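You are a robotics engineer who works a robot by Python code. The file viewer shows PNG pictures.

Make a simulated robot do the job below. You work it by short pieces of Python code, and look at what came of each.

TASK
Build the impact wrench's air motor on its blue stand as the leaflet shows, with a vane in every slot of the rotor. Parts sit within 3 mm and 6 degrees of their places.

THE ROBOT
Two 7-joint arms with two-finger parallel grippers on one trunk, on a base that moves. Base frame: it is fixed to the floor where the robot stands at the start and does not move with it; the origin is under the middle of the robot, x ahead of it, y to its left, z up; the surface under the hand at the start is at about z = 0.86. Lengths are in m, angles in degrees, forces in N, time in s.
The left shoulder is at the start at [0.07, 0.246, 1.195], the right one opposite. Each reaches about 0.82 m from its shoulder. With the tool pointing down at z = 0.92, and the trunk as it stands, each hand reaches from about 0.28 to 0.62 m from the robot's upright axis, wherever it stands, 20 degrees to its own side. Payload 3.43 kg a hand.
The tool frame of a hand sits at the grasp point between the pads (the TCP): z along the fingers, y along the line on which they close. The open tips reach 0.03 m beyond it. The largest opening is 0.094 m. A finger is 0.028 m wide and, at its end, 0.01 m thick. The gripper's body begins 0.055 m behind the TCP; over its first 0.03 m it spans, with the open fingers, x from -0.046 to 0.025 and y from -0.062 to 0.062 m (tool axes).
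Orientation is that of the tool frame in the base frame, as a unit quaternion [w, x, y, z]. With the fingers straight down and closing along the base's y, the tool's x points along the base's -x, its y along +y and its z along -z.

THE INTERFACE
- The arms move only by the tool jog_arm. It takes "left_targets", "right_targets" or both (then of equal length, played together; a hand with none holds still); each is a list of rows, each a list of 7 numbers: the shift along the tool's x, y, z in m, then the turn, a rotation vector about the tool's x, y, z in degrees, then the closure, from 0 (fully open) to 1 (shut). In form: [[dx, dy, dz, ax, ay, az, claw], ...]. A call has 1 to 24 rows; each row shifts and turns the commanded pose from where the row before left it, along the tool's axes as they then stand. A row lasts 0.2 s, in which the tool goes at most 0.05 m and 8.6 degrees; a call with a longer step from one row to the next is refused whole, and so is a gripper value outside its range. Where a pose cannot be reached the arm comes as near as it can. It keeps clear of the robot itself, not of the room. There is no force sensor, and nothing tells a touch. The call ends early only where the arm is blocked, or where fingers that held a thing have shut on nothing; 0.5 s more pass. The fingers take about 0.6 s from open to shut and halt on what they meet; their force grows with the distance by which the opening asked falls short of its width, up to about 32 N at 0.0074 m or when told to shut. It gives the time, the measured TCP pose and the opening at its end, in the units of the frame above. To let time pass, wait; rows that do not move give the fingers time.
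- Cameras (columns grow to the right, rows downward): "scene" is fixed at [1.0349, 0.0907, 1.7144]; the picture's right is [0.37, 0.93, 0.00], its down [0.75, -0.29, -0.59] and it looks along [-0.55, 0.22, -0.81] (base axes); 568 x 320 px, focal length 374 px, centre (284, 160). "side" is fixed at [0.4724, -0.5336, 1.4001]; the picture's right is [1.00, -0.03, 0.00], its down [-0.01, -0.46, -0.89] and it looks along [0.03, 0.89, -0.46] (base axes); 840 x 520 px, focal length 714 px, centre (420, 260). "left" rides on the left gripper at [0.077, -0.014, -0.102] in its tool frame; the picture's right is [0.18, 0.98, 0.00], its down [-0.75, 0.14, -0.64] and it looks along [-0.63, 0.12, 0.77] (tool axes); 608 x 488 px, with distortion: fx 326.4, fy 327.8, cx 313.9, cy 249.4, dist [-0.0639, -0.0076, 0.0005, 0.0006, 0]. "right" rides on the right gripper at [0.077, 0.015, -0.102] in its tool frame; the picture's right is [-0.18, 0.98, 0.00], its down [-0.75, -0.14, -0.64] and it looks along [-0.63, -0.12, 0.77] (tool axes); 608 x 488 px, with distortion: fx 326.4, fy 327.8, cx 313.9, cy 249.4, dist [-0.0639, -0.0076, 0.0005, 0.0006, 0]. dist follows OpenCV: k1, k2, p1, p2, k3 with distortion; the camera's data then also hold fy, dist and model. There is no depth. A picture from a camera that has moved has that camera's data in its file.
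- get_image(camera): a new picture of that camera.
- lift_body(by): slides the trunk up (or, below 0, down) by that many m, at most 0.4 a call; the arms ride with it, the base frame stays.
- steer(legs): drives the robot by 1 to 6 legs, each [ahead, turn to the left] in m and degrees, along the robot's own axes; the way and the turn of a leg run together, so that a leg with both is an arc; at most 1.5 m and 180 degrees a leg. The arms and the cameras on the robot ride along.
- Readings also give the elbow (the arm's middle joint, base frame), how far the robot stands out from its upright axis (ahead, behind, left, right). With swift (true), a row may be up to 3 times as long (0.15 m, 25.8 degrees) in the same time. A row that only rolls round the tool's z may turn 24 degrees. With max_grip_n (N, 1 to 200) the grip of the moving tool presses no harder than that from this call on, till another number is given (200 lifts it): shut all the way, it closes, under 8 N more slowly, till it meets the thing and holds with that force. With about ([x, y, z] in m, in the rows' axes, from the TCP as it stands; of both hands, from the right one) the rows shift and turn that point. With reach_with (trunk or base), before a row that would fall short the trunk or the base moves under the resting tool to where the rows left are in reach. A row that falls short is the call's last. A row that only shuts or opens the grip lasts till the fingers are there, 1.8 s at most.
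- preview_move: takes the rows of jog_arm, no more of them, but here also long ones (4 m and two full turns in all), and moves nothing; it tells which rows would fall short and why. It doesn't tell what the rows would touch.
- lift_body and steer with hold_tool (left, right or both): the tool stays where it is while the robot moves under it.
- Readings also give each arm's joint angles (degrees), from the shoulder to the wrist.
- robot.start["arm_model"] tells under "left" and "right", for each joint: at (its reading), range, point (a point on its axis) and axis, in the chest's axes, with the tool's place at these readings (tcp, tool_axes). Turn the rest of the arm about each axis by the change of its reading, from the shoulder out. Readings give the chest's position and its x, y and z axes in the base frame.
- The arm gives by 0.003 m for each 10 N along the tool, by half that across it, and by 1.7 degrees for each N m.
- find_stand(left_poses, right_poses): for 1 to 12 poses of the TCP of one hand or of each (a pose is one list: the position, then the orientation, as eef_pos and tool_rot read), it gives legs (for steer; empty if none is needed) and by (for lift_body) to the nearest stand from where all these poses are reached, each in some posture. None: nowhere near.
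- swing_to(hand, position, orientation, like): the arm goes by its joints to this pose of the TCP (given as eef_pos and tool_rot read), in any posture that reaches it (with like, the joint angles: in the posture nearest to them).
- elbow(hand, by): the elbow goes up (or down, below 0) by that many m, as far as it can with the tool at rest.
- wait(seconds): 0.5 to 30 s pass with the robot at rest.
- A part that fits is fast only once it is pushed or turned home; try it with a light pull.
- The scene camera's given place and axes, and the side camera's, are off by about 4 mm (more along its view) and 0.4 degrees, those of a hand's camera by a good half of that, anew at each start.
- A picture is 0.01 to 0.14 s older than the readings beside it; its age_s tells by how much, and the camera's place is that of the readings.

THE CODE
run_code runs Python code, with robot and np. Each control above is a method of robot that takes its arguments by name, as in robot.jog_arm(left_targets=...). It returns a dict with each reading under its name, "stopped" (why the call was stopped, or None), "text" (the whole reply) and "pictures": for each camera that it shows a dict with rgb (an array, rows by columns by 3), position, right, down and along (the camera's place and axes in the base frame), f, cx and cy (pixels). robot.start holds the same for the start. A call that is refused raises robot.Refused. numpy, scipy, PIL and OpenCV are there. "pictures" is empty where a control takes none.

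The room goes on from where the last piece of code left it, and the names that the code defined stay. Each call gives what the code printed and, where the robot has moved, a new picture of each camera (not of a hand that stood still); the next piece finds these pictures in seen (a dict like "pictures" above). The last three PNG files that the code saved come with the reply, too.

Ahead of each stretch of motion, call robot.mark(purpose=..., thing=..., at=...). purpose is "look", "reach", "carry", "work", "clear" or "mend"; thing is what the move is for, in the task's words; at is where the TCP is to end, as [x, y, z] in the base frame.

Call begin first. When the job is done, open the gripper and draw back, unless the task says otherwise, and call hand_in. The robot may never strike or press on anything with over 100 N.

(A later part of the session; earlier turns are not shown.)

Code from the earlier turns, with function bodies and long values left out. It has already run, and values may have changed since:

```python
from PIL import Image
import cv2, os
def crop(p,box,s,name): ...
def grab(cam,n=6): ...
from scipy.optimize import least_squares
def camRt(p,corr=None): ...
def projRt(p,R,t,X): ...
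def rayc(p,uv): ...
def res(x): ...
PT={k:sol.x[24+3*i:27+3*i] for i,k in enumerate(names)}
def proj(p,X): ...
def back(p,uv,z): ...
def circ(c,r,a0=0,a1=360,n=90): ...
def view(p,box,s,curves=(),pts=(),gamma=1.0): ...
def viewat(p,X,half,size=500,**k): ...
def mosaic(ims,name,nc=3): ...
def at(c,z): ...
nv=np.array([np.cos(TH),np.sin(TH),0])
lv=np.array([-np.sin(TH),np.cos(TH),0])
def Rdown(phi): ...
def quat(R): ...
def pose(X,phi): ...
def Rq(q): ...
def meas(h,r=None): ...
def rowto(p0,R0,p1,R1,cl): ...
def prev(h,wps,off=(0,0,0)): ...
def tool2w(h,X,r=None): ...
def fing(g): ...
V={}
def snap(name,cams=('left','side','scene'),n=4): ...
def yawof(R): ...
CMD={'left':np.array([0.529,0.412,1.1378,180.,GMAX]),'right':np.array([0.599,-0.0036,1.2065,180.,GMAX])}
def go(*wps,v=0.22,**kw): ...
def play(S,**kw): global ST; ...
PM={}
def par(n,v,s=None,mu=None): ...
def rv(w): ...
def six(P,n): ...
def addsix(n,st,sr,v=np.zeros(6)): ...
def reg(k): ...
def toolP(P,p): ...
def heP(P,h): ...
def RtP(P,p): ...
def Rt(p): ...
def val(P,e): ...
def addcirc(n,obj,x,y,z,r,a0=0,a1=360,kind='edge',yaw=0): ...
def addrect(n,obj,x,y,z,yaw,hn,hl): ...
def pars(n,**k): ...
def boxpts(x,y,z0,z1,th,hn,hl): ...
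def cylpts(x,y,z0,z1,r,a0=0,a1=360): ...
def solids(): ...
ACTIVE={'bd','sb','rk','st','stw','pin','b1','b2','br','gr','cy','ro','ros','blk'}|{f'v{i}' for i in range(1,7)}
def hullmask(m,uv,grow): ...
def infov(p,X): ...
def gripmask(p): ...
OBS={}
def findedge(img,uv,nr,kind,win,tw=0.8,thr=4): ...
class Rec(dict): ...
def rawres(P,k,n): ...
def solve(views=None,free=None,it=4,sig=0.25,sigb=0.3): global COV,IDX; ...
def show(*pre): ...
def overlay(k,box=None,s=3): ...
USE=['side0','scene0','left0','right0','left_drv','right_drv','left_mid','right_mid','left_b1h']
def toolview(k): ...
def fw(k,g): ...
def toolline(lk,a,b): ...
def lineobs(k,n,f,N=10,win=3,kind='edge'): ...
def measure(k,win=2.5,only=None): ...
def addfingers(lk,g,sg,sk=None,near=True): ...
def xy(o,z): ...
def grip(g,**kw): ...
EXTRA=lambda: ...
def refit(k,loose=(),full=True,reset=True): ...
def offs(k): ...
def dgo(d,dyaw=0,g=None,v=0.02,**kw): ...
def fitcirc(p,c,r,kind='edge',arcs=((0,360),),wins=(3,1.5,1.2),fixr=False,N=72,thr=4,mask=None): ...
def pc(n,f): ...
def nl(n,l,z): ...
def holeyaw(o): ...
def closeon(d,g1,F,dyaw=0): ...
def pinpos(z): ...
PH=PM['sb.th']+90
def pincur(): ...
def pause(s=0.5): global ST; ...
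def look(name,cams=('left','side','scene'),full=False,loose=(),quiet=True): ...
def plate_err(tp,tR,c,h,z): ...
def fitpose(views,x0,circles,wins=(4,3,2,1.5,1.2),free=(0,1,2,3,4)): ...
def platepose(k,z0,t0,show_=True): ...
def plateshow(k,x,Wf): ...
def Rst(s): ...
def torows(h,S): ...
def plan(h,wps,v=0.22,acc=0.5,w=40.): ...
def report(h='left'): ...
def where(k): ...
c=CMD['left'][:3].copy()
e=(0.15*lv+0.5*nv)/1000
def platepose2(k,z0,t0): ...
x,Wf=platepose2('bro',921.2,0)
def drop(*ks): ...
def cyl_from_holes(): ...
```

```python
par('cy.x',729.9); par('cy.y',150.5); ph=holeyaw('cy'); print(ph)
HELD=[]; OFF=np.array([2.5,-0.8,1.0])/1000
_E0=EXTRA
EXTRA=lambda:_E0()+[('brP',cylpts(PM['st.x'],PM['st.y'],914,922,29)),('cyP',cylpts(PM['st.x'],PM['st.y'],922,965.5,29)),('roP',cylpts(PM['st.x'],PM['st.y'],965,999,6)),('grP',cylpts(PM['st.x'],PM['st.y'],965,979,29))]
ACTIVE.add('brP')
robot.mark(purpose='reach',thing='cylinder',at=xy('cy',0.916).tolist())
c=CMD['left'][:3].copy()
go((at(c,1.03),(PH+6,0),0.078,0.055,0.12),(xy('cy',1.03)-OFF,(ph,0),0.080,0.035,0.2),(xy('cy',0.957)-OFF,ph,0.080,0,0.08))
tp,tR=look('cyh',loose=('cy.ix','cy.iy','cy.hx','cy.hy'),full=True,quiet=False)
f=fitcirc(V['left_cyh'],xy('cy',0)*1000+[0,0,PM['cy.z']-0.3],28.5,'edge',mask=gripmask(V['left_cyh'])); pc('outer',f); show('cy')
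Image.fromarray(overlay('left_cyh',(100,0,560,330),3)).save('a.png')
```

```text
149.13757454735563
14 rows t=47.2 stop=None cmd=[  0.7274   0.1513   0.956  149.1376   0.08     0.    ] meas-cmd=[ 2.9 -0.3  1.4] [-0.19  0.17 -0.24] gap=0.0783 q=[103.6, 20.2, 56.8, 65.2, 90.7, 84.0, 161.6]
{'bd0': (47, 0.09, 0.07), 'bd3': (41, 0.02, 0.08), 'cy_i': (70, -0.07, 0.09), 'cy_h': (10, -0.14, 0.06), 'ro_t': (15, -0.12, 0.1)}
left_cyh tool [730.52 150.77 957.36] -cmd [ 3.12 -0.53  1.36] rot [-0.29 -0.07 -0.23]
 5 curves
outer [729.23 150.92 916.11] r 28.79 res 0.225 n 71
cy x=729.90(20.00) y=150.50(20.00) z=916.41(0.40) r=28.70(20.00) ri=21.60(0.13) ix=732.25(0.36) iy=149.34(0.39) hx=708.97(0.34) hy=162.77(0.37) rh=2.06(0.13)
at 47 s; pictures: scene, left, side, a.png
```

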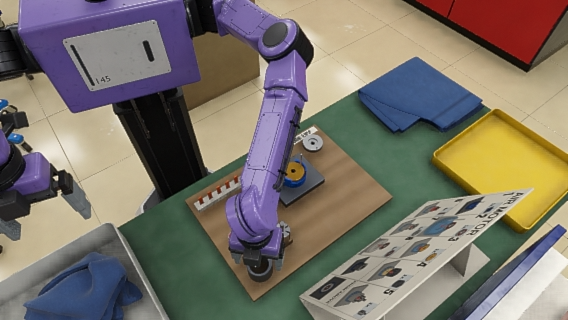

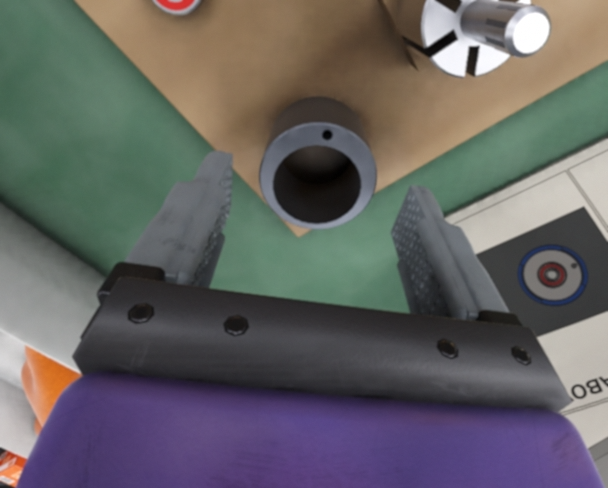

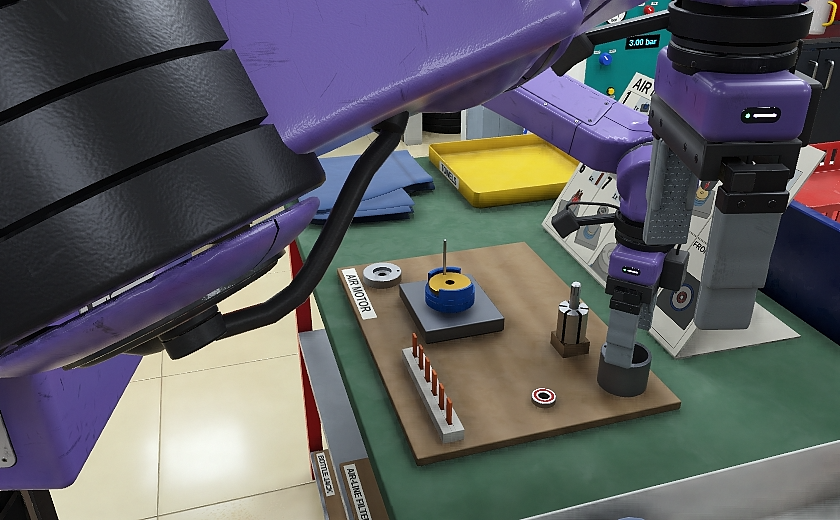

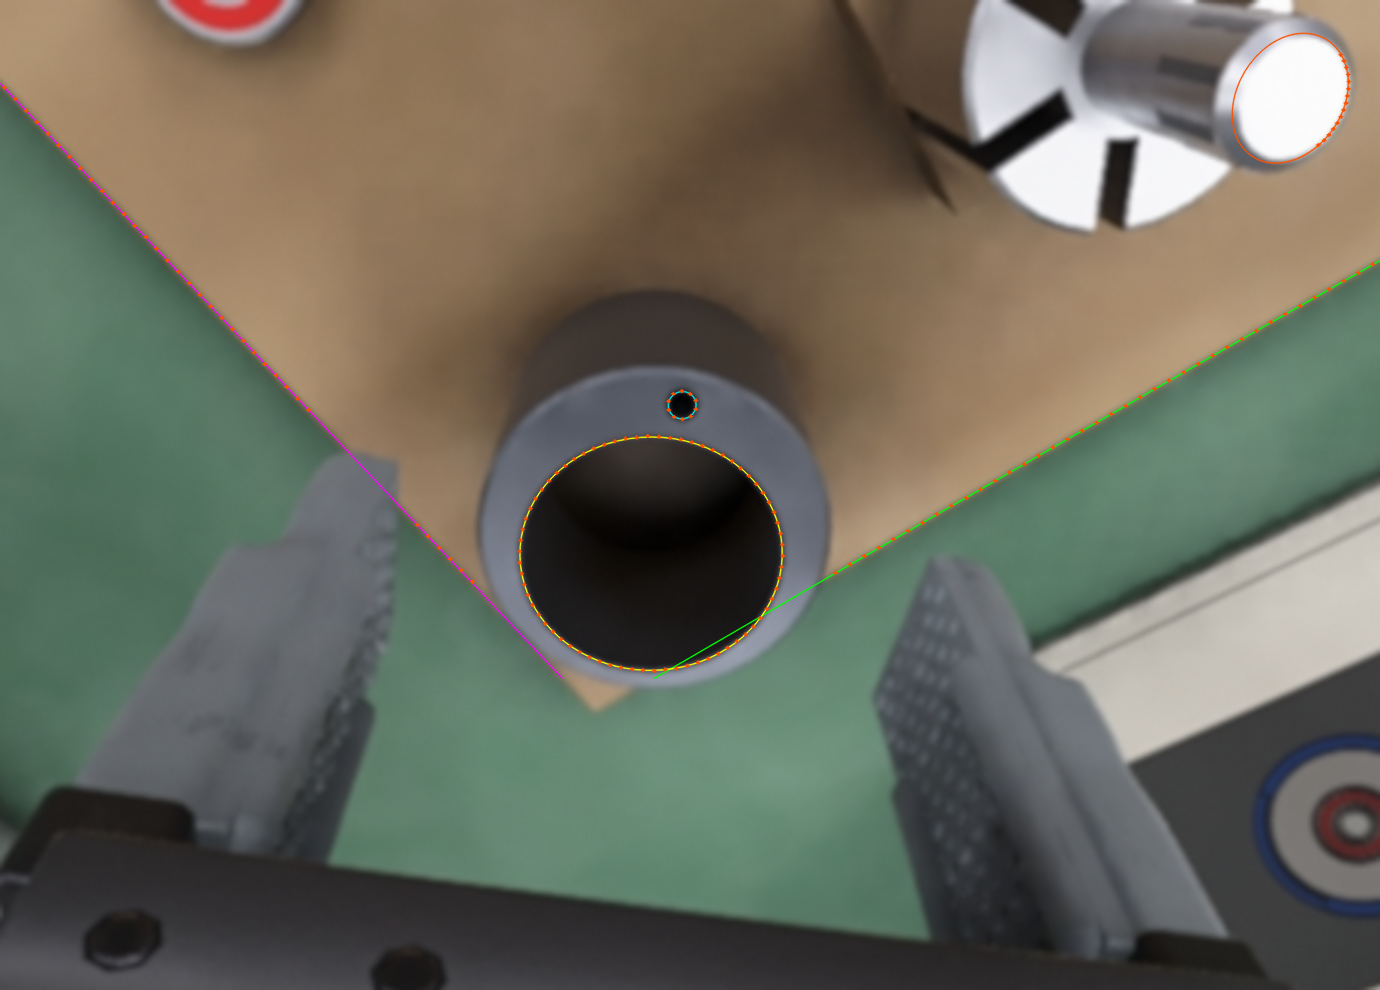

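```python
h=np.array([PM['cy.hx'],PM['cy.hy']]); i=np.array([PM['cy.ix'],PM['cy.iy']]); u=(h-i)/np.linalg.norm(h-i); ph=np.degrees(np.arctan2(u[1],u[0])); cc=h-24*u; par('cy.x',cc[0]); par('cy.y',cc[1]); print(ph,cc)
go((xy('cy',0.917)-offs('left_cyh'),ph+0.2,0.078),v=0.04)
tp,tR=look('cyd',('left',))
b=(xy('cy',PM['cy.z']/1000)-tp)@tR*1000; print('cyl in tool',b)
assert abs(b[2])<3 and np.hypot(*b[:2])<3
closeon(tR@np.array([b[0],b[1],0])/1000,0.068,200)
ACTIVE.discard('cy'); HELD=[cylpts(0,0,0,45,30)]
tp,tR=look('cyg')
zc=tp[2]*1000-PM['cy.z']
f1=fitcirc(toolview('left_cyg'),[-2.9,0,zc],21.6,'dark',mask=None); f2=fitcirc(toolview('left_cyg'),f1['c']+[26.9,0,0],2.1,'dark',wins=(2,1.5,1.2)); pc('bore',f1); pc('h',f2)
mosaic([viewat(toolview('left_cyg'),[0,0,.01],0.045,800,pts=[f1['m'],f2['m']]),viewat(V['side_cyg'],xy('cy',0.9),0.05,800)],'a.png')
```

```text
150.01106778317583 [729.7543 150.7763]
6 rows t=48.9 stop=None cmd=[  0.7266   0.1513   0.9156 150.2111   0.078    0.    ] meas-cmd=[ 1.6 -0.2  1.2] [-0.08  0.14 -0.23] gap=0.0783 q=[99.2, 19.6, 56.6, 63.8, 90.0, 80.0, 164.3]
left_cyd tool [728.02 151.21 918.32] -cmd [ 1.39 -0.1   2.68] rot [-0.24  0.1  -0.36] 5 curves
cyl in tool [-1.7113  0.5066  1.9081]
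2 rows t=49.8 stop=None cmd=[  0.7284   0.1509   0.9156 150.2111   0.       0.    ] meas-cmd=[ 3.  -0.3  1.1] [-0.08  0.14 -0.23] gap=0.0581 q=[99.0, 19.1, 56.7, 63.0, 90.1, 80.1, 164.2]
left_cyg tool [729.87 150.66 917.96] -cmd [ 1.5  -0.23  2.33] rot [-0.18  0.05 -0.05] 3 curves
bore [-3.65  0.14  1.56] r 21.84 res 0.069 n 72
h [23.48  0.29  1.56] r 2.26 res 0.052 n 72
at 50 s; pictures: scene, left, side, a.png
```

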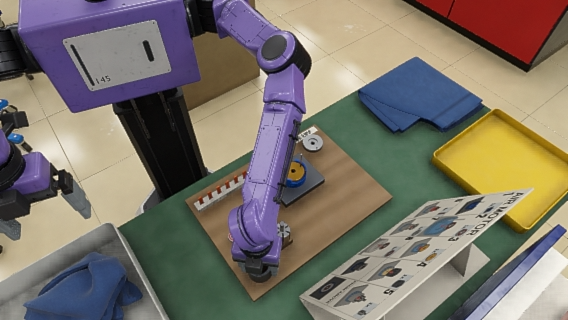

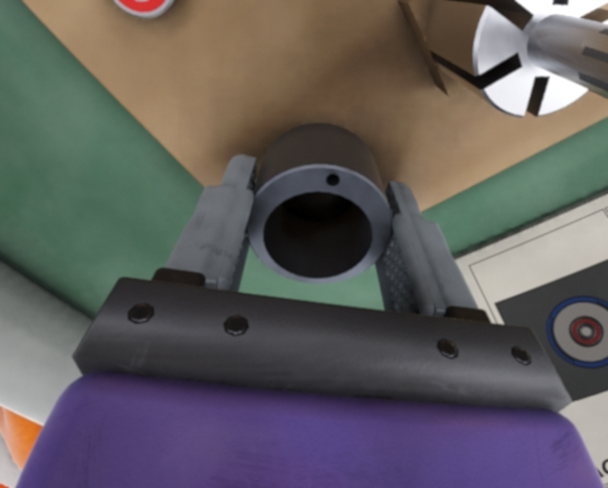

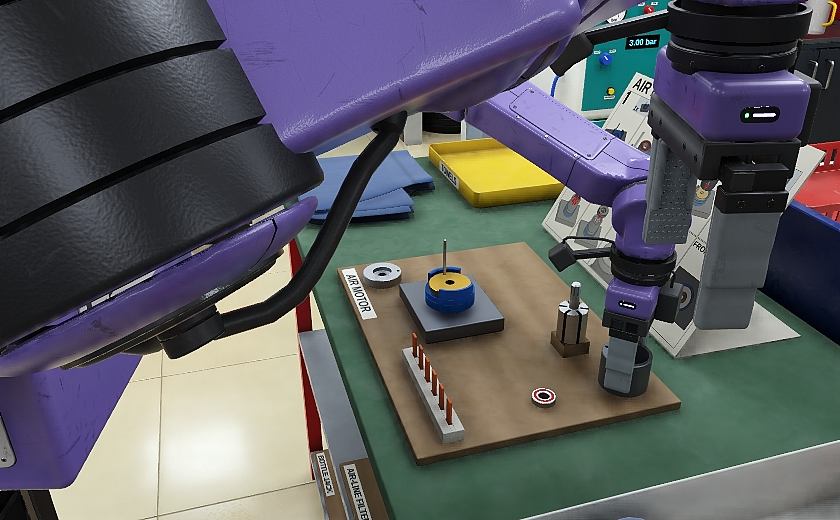

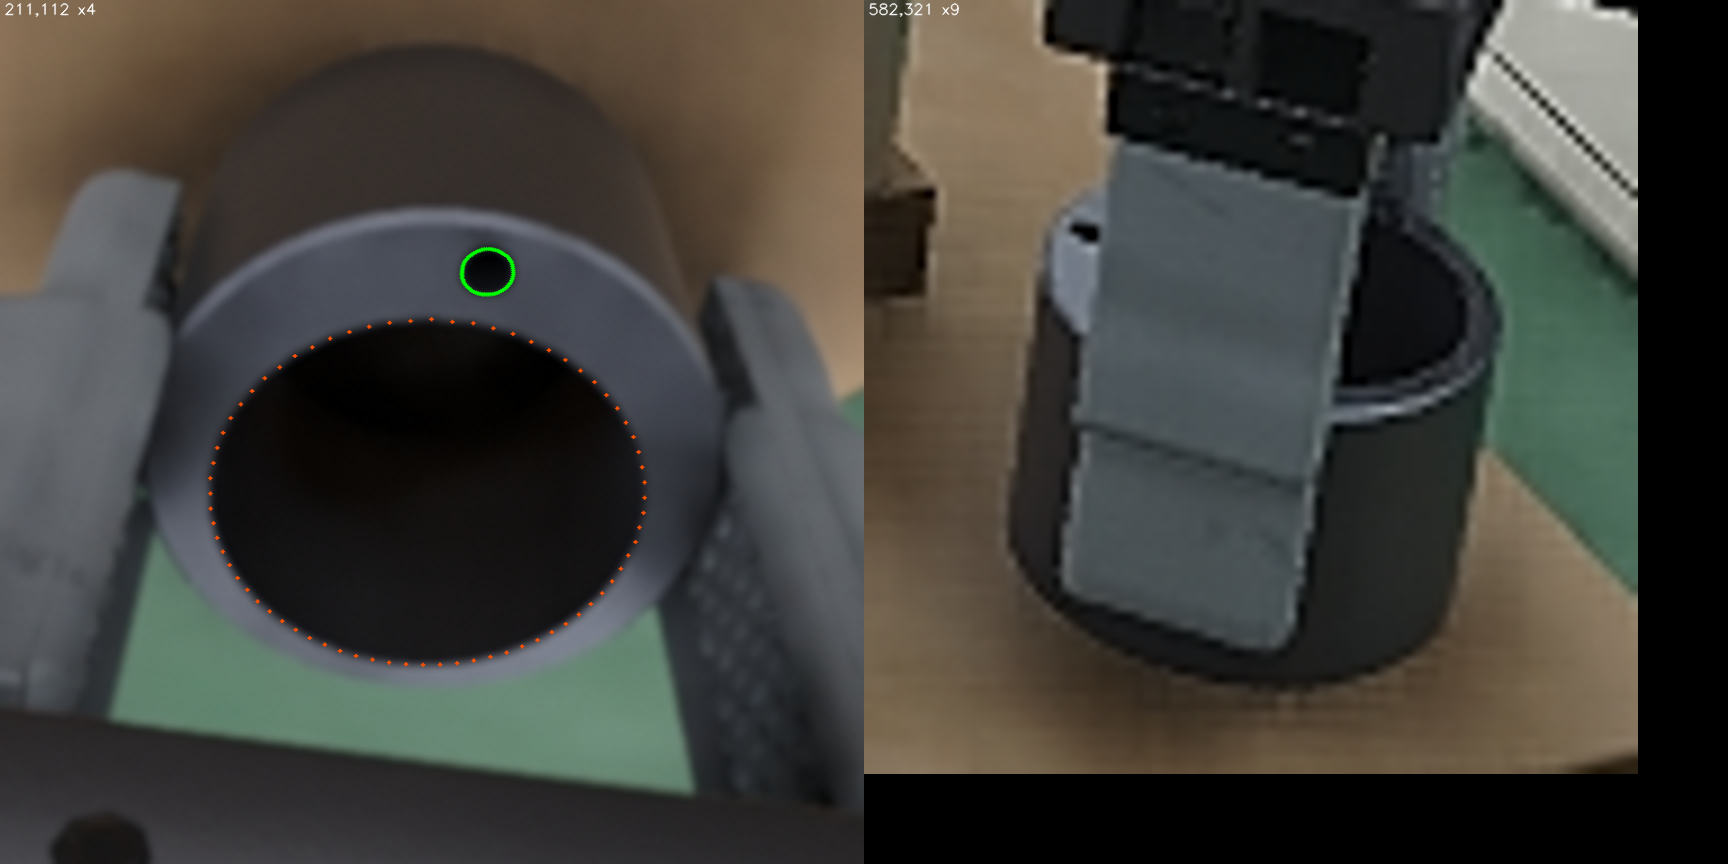

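```python
for k in('cyh','cyd','cyg'):
    z=toolP(PM,V['left_'+k])[0][2]*1000-PM['cy.z']; f1=fitcirc(toolview('left_'+k),[-3.3,0,z],21.6,'dark',wins=(5,3,1.5)); f2=fitcirc(toolview('left_'+k),f1['c']+[26.9,0,0],2.1,'dark',wins=(2,1.5,1.2)); print(k,z,f1['r'],f2['r'],np.linalg.norm(f1['c']-f2['c']))
robot.mark(purpose='carry',thing='cylinder',at=xy('st',0.967).tolist())
OFF=np.array([3.0,-0.9,1.2])/1000; PH=PM['sb.th']+90
c=CMD['left'][:3].copy()
go((at(c,1.048),CMD['left'][3]-8,0,0.05,0.16),(xy('st',1.048)-OFF,PH+0.3,0,0.016,0.18),(xy('st',1.027)-OFF,PH+0.3,0,0,0.025))
tp,tR=look('cys',quiet=False)
def cylpose(k,z0,free=(0,1,2,3,4,5),x0=None):
    cs=[[((-3,0,0),21.7,'dark',((0,360),)),((24,0,0),2.25,'dark',((0,360),))],[((-3,0,0),21.5,'dark',((-60,20),(125,235)))]]
    x,Wf,r=fitpose([V['left_'+k],V['side_'+k]],[*xy('st',0)[:2]*1000,z0,0,0,PH] if x0 is None else x0,cs,free=free,wins=(6,4,3,2,1.5,1.2))
    d=x[:3]-xy('st',0)*1000; print(k,'n,l off',round(d@nv,2),round(d@lv,2),'top z',round(x[2],2),'tilt',x[3:5],'yaw',round(x[5]-PH,2),'res',round(r,2))
    return x,Wf
x,Wf=cylpose('cys',tp[2]*1000-1,free=(0,1,2,5)); print('in tool',(Wf([0,0,0])-tp)@tR*1000,(Wf([24,0,0])-tp)@tR*1000)
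def cylshow(k,Wf):
    cur=[Wf(circ([0,0,0],29)),Wf(circ([-3,0,0],21.7)),Wf(circ([0,0,-43.5],29)),Wf(circ([24,0,-43.5],2.25)),circ(pinpos(0.975),0.0019),circ(pinpos(0.94),0.0019)]
    mosaic([viewat(V['left_'+k],Wf([10,0,-25]),0.05,800,curves=cur,gamma=.7),viewat(V['side_'+k],Wf([0,0,-35]),0.07,800,curves=cur,gamma=.8)],'a.png',2)
cylshow('cys',Wf)
```

```text
cyh 40.95486154256764 21.610662720130264 2.1167522185741126 26.820403630371136
cyd 1.9093663478163307 21.87622037477976 2.232924250322626 27.149451402871534
cyg 1.5557538270817304 21.843344723172365 2.2610041897988253 27.122131080839075
14 rows t=53.1 stop=None cmd=[  0.5301   0.3134   1.0258 105.6739   0.       0.    ] meas-cmd=[2.9 0.1 1.9] [-0.37  0.28 -0.31] gap=0.0579 q=[140.5, 71.8, 38.9, 121.6, 71.6, 97.2, 118.2]
{'bd0': (43, -0.26, 0.05), 'bd2': (33, 0.11, 0.09), 'lb0': (17, -0.09, 0.06), 'lb2': (16, -0.16, 0.06), 'lb3': (10, -0.13, 0.05), 'sb0': (46, 0.02, 0.06), 'sb1': (56, 0.07, 0.09), 'sb2': (54, 0.04, 0.1), 'st_f0': (9, -0.61, 0.27), 'st_w0': (31, 0.13, 0.08), 'st_f1': (18, -0.12, 0.47)}
left_cys tool [ 533.44  312.87 1027.28] -cmd [ 3.29 -0.48  1.48] rot [-0.36  0.18 -0.17]
 11 curves
cys n,l off 0.41 0.37 top z 1026.54 tilt [0. 0.] yaw -0.13 res 0.12
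in tool [0.0509 0.0192 0.7392] [24.0503  0.1268  0.6133]
at 53 s; pictures: scene, left, side, a.png
```

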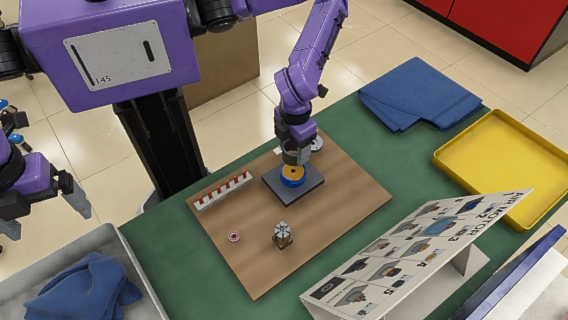

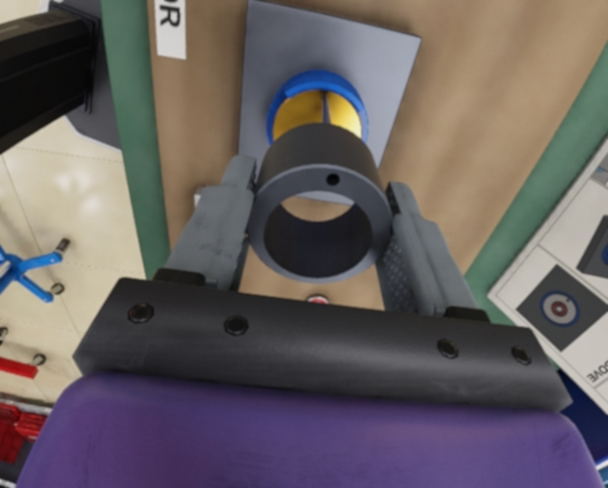

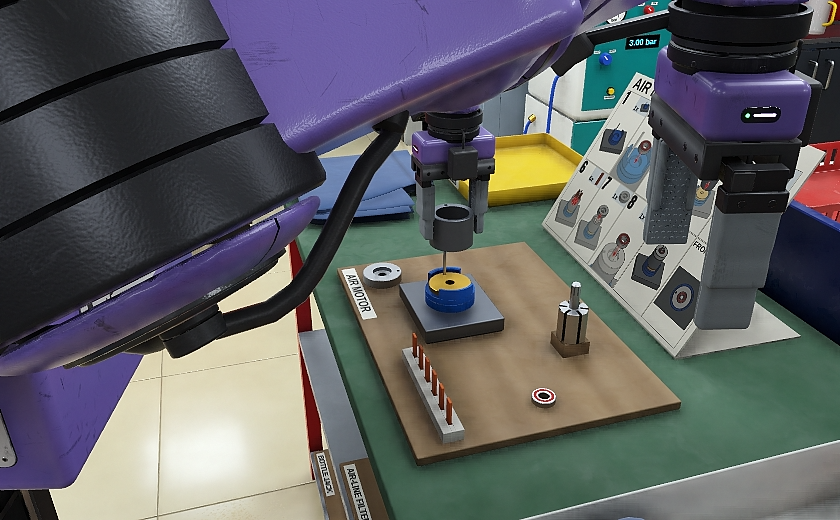

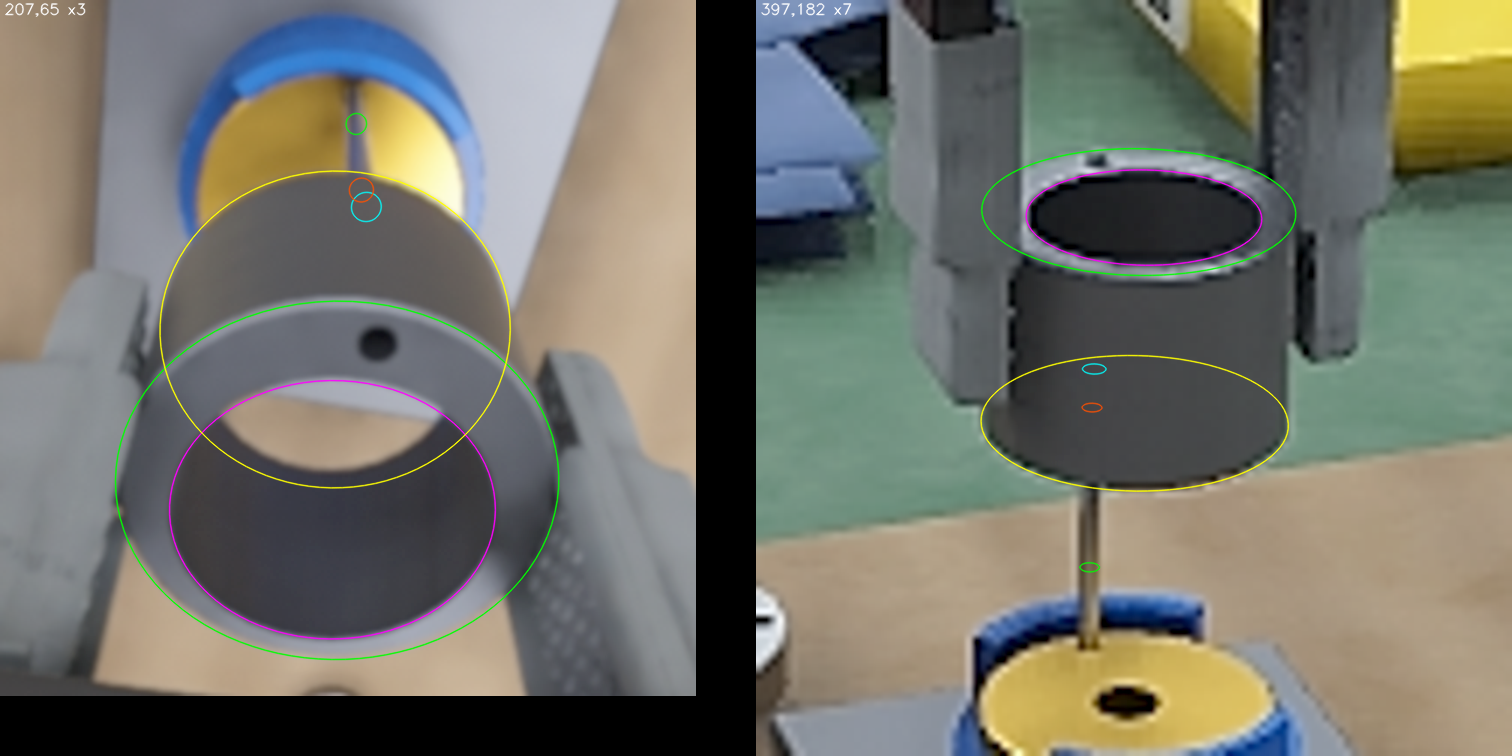

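```python
dgo([0,0,-0.016],v=0.009)
tp,tR=look('cys2',('left','side'))
HC,HH=(0.05,0.02),(24.05,0.13)
ec,eh,dy=plate_err(tp,tR,HC,HH,44.2)
x,Wf=cylpose('cys2',tp[2]*1000-1,free=(0,1,2,5)); print('in tool',(Wf([0,0,0])-tp)@tR*1000,(Wf([24,0,0])-tp)@tR*1000)
```

```text
10 rows t=55.5 stop=None cmd=[  0.5301   0.3134   1.0098 105.6739   0.       0.    ] meas-cmd=[ 1.4 -1.  -0.1] [-0.27  0.21 -0.15] gap=0.0579 q=[138.4, 71.9, 38.4, 122.1, 70.9, 94.5, 119.9]
left_cys2 tool [ 532.73  311.97 1010.98] -cmd [ 2.58 -1.38  1.18] rot [-0.34  0.18 -0.17] 11 curves
to go: centre [0.55 0.69] hole [0.5  0.68] yaw 0.13 bottom z 966.78
cys2 n,l off -0.51 -0.33 top z 1010.21 tilt [0. 0.] yaw -0.14 res 0.09
in tool [0.0341 0.0194 0.7691] [24.0335  0.134   0.6514]
at 56 s; pictures: scene, left, side
```

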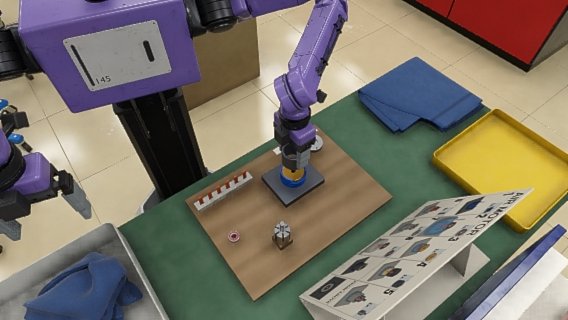

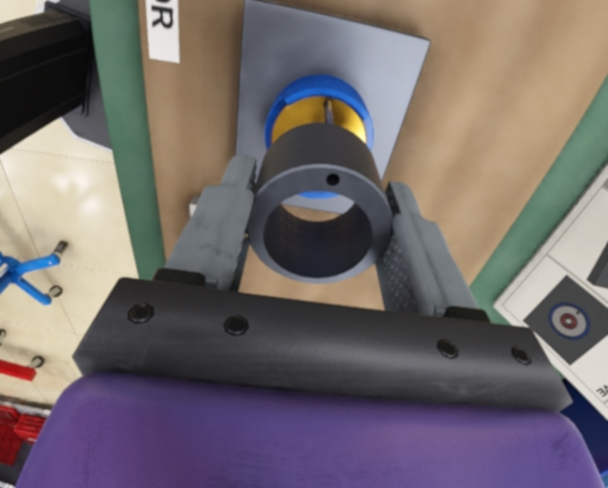

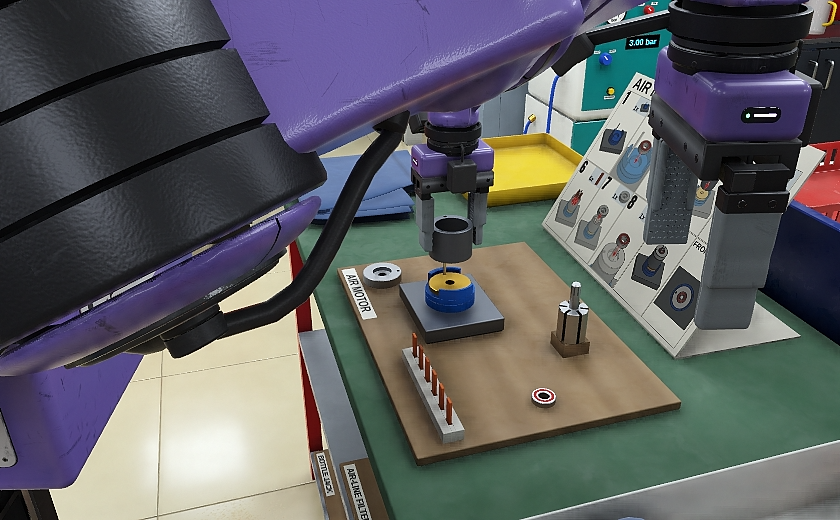

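```python
c=CMD['left'][:3].copy(); e=np.array([0.5,0.55,0])/1000
go((c+e+[0,0,-0.002],None,None),(c+e+[0,0,-0.0365],None,None),v=0.016)
tp,tR=look('cys3',('left','side'))
ec,eh,dy=plate_err(tp,tR,HC,HH,44.2)
mosaic([viewat(toolview('left_cys3'),[0.012,0,0.005],0.04,700,gamma=.7),viewat(V['side_cys3'],xy('st',0.945),0.06,700,gamma=.8)],'a.png',2)
```

```text
12 rows t=59.1 stop=None cmd=[  0.5306   0.3139   0.9733 105.6739   0.       0.    ] meas-cmd=[ 1.1 -1.6  0.2] [-0.27  0.21 -0.15] gap=0.0579 q=[133.3, 71.2, 37.3, 121.8, 69.8, 88.1, 123.3]
left_cys3 tool [532.82 312.09 974.28] -cmd [ 2.17 -1.82  0.98] rot [-0.37  0.22 -0.15] 11 curves
to go: centre [0.49 0.6 ] hole [0.45 0.59] yaw 0.11 bottom z 930.08
at 59 s; pictures: scene, left, side, a.png
```

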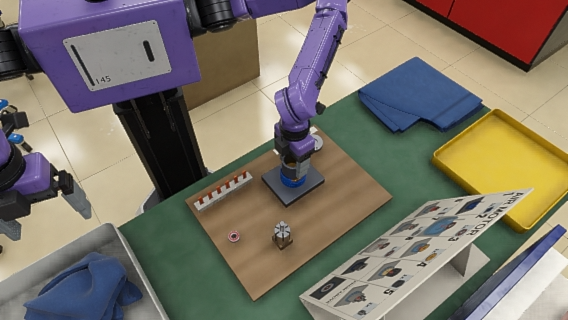

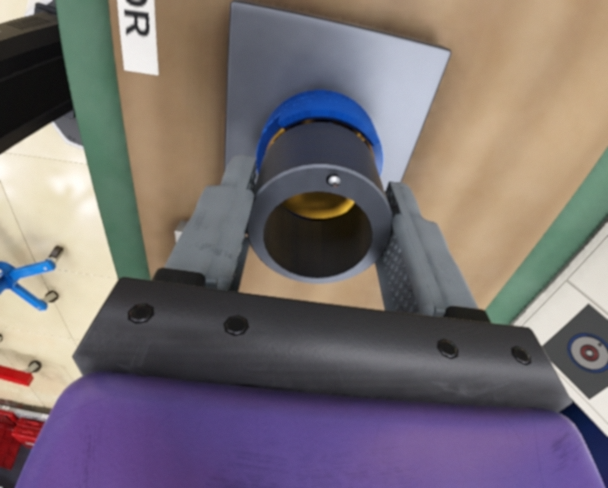

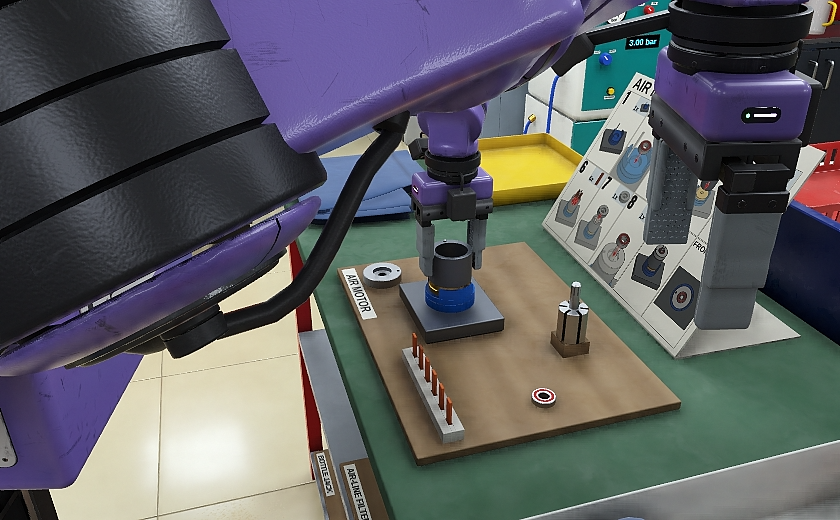

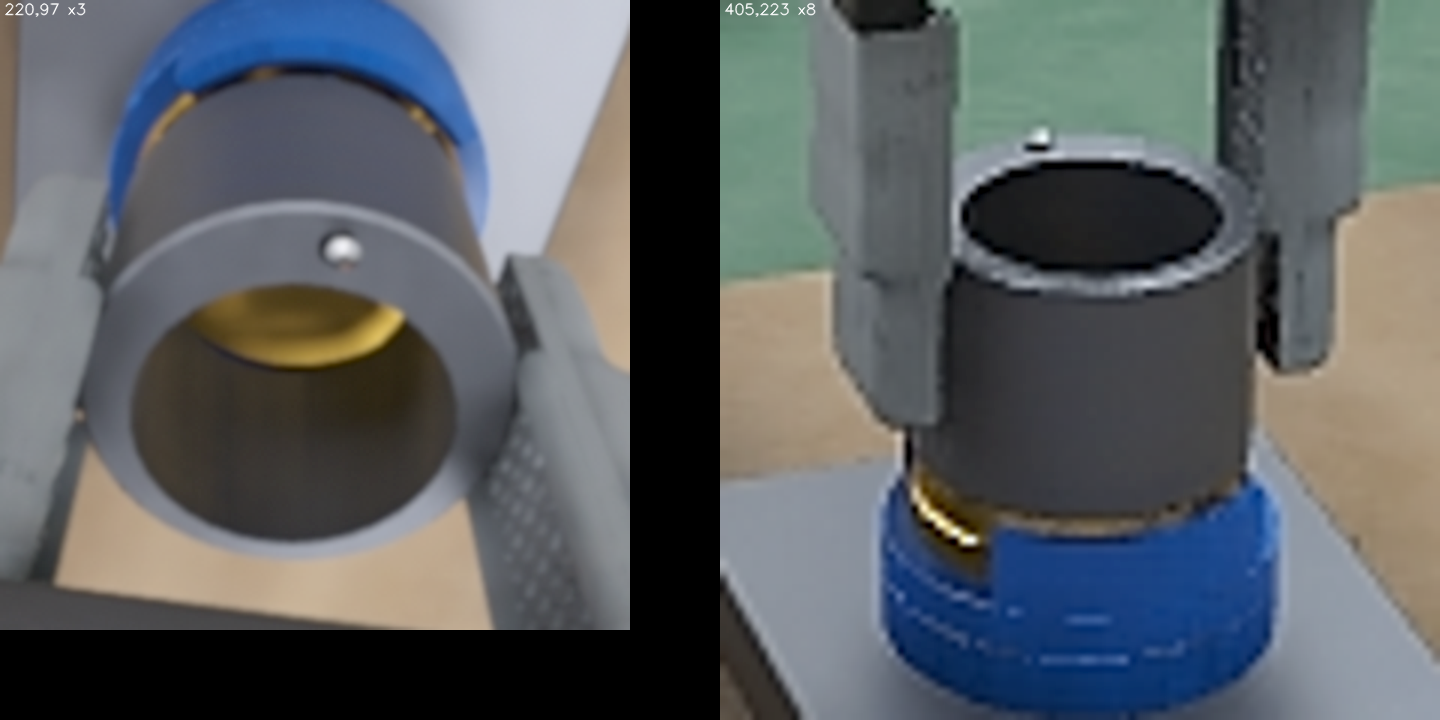

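```python
c=CMD['left'][:3].copy(); e=np.array([0.55,0.5,0])/1000
go((c+e+[0,0,-0.0004],None,None),(c+e+[0,0,-0.0095],None,None),v=0.008)
tp,tR=look('cys4',('left','side'))
ec,eh,dy=plate_err(tp,tR,HC,HH,44.2)
x,Wf=cylpose('cys4',tp[2]*1000-1,free=(0,1,2,3,4)); print('in tool',(Wf([0,0,0])-tp)@tR*1000)
mosaic([viewat(toolview('left_cys4'),[0.012,0,0.005],0.04,700,gamma=.7),viewat(V['side_cys4'],xy('st',0.945),0.06,700,gamma=.7)],'a.png',2)
```

```text
7 rows t=60.8 stop=None cmd=[  0.5312   0.3144   0.9638 105.6739   0.       0.    ] meas-cmd=[ 2.3 -2.   3.3] [ 0.05  0.25 -0.08] gap=0.0579 q=[131.8, 70.5, 37.3, 121.1, 69.8, 86.6, 124.1]
left_cys4 tool [533.82 312.5  967.03] -cmd [ 2.62 -1.9   3.23] rot [-0.15  0.21  0.07] 10 curves
to go: centre [-0.52  0.01] hole [-0.48  0.03] yaw -0.11 bottom z 922.83
cys4 n,l off 0.67 -0.03 top z 966.31 tilt [0.1951 0.0584] yaw 0.0 res 0.1
in tool [0.1007 0.0132 0.7185]
at 61 s; pictures: scene, left, side, a.png
```

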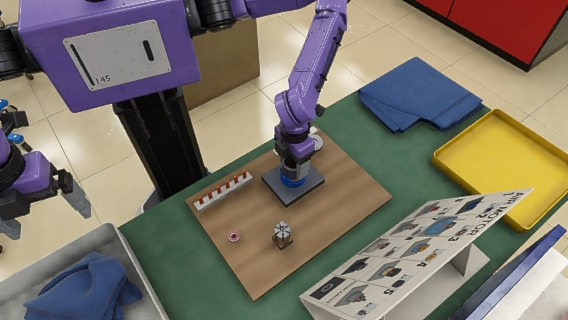

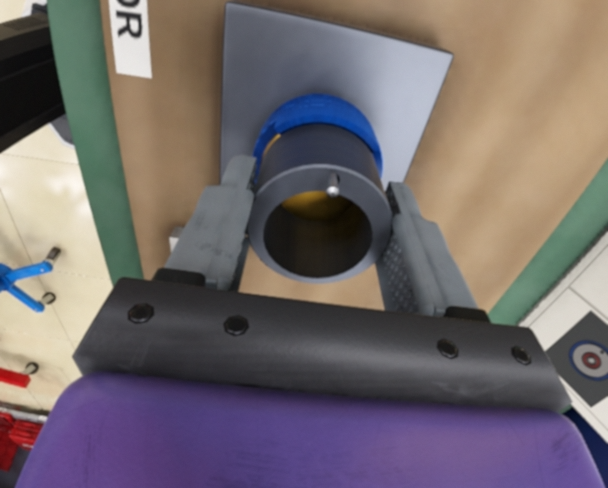

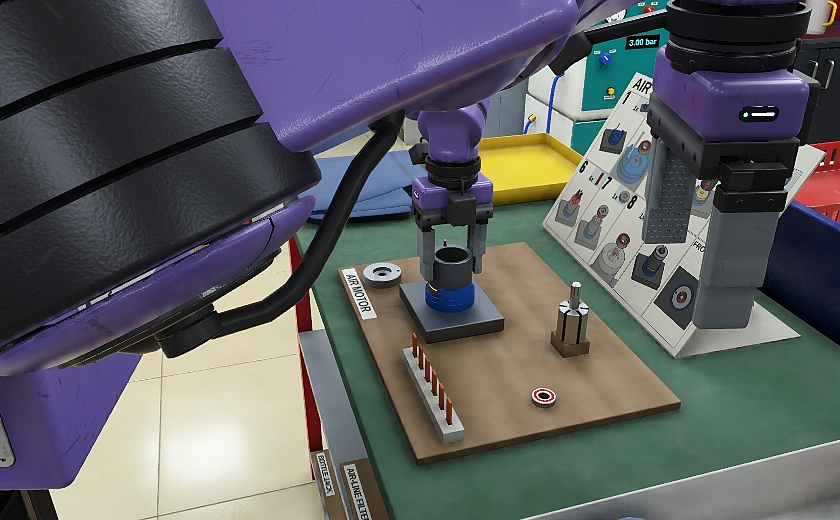

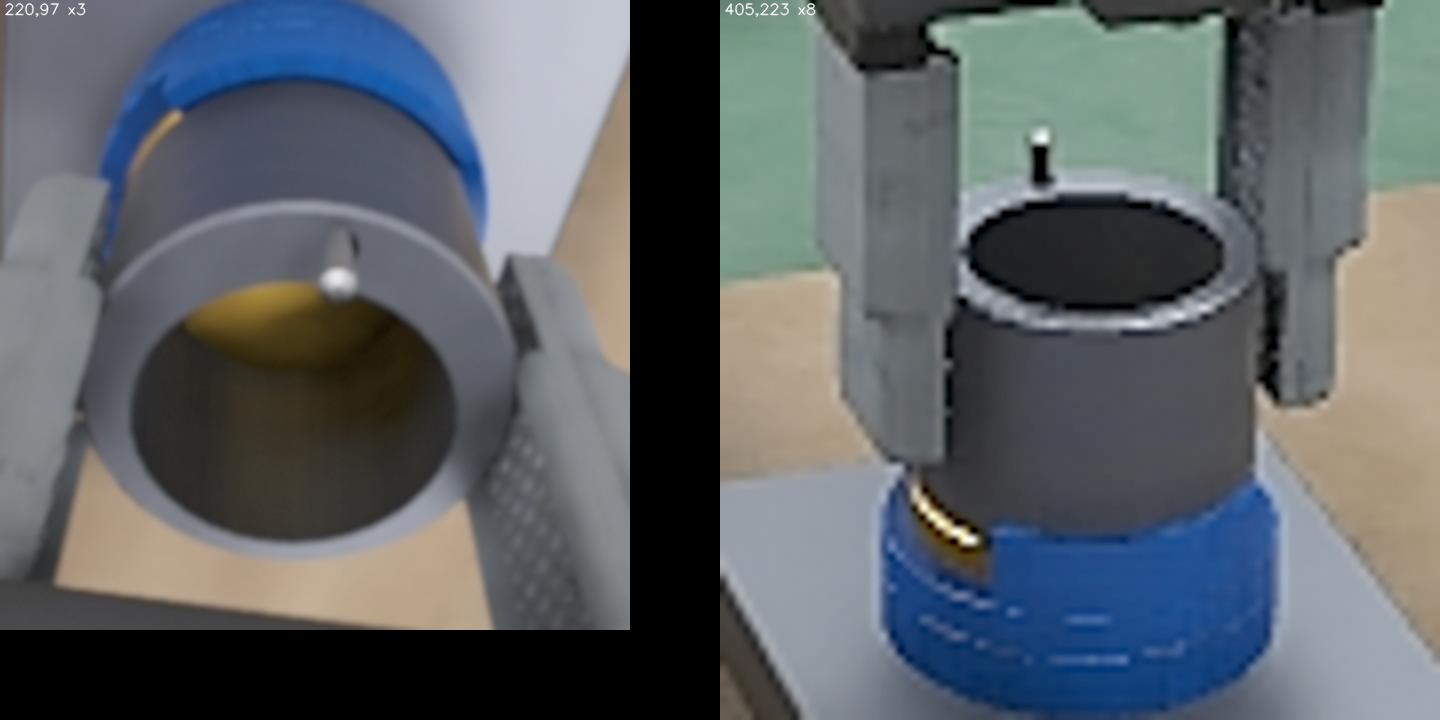

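```python
def ortho(p,c,half,res=0.08,yaw=0,gamma=1):
    g=np.arange(-half,half,res)+res/2; U,W=np.meshgrid(g,-g); a=np.radians(yaw)
    X=np.stack([c[0]+U*np.cos(a)-W*np.sin(a),c[1]+U*np.sin(a)+W*np.cos(a),0*U+c[2]],-1)/1000
    uv=(proj(p,X)-0.5).astype(np.float32); im=cv2.remap(p['f32'],uv[...,0],uv[...,1],cv2.INTER_CUBIC)
    return (255*(np.clip(im,0,255)/255)**gamma).astype(np.uint8)
def rotor_pts(x,slots=range(6),r0=8.8,r1=16.5,n=7):
    """x=(cx,cy,z,theta,halfwidth) -> points on slot edges and outward (dark to bright) directions, mm"""
    X=[];N=[]
    for k in slots:
        a=np.radians(x[3]+60*k); e=np.array([np.cos(a),np.sin(a),0]); t=np.array([-e[1],e[0],0])
        for s in(-1,1):
            for r in np.linspace(r0,r1,n): X.append(x[:3]+r*e+s*x[4]*t); N.append([e,s*t])
    return np.array(X),np.array(N)
def fitrotor(views,x0,free=(0,1,3,4),wins=(4,2.5,1.5,1.2),masks=None,zt=33.5):
    x=np.array(x0,float); free=list(free)
    for win in wins:
        ob=[]
        for vi,p in enumerate(views):
            X,N=rotor_pts(x); uv=proj(p,X/1000); tg=proj(p,(X+.01*N[:,0])/1000)-uv; tg/=np.linalg.norm(tg,axis=1)[:,None]; nr=np.stack([-tg[:,1],tg[:,0]],-1)
            nr*=np.sign(((proj(p,(X+.01*N[:,1])/1000)-uv)*nr).sum(1))[:,None]
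            m=gripmask(p) if masks is None else masks[vi].copy(); H,W=m.shape
            hullmask(m,proj(p,cylpts(x[0],x[1],x[2],x[2]+zt,6)),3 if 'dist' in p else 1)
            ok=(uv[:,0]>4)&(uv[:,0]<W-4)&(uv[:,1]>4)&(uv[:,1]<H-4); ok&=m[np.clip(uv[:,1].astype(int),0,H-1),np.clip(uv[:,0].astype(int),0,W-1)]==0
            d,g=findedge(p['f32'],uv,nr,'dark',win,0.8,3); g&=ok
            g2=g.reshape(6,2,-1); g=np.repeat(g2.all(1)[:,None],2,1).reshape(-1)
            ob.append((p,Rt(p),g,(uv+nr*d[:,None])[g],nr[g]))
        def f(y):
            z=x.copy(); z[free]=y; X=rotor_pts(z)[0]/1000; return np.concatenate([((projRt(p,*rt,X[g])-m)*nr).sum(1) for p,rt,g,m,nr in ob])
        s=least_squares(f,x[free],loss='cauchy',f_scale=0.3); x[free]=s.x
    return x,round(float(np.median(np.abs(s.fun))),3),[o[2].reshape(6,-1).sum(1).tolist() for o in ob]
show('ro')
c=xy('ro',PM['ro.z']/1000)*1000
mosaic([ortho(V[k],c,24) for k in('left_cyh','left_cyg','right_drv')],'a.png')
vc=(PT['v1']+PT['v6'])*500
mosaic([viewat(V[k],PT['v1']-[0,0,.012],0.03,500) for k in('left_b3s','left_brh','left_mid','right0','side0','left0')],'b.png')
```

```text
ro x=682.27 y=224.21 z=932.90 r=16.10 zt=966.59 rs=5.00
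at 61 s; pictures: a.png, b.png
```

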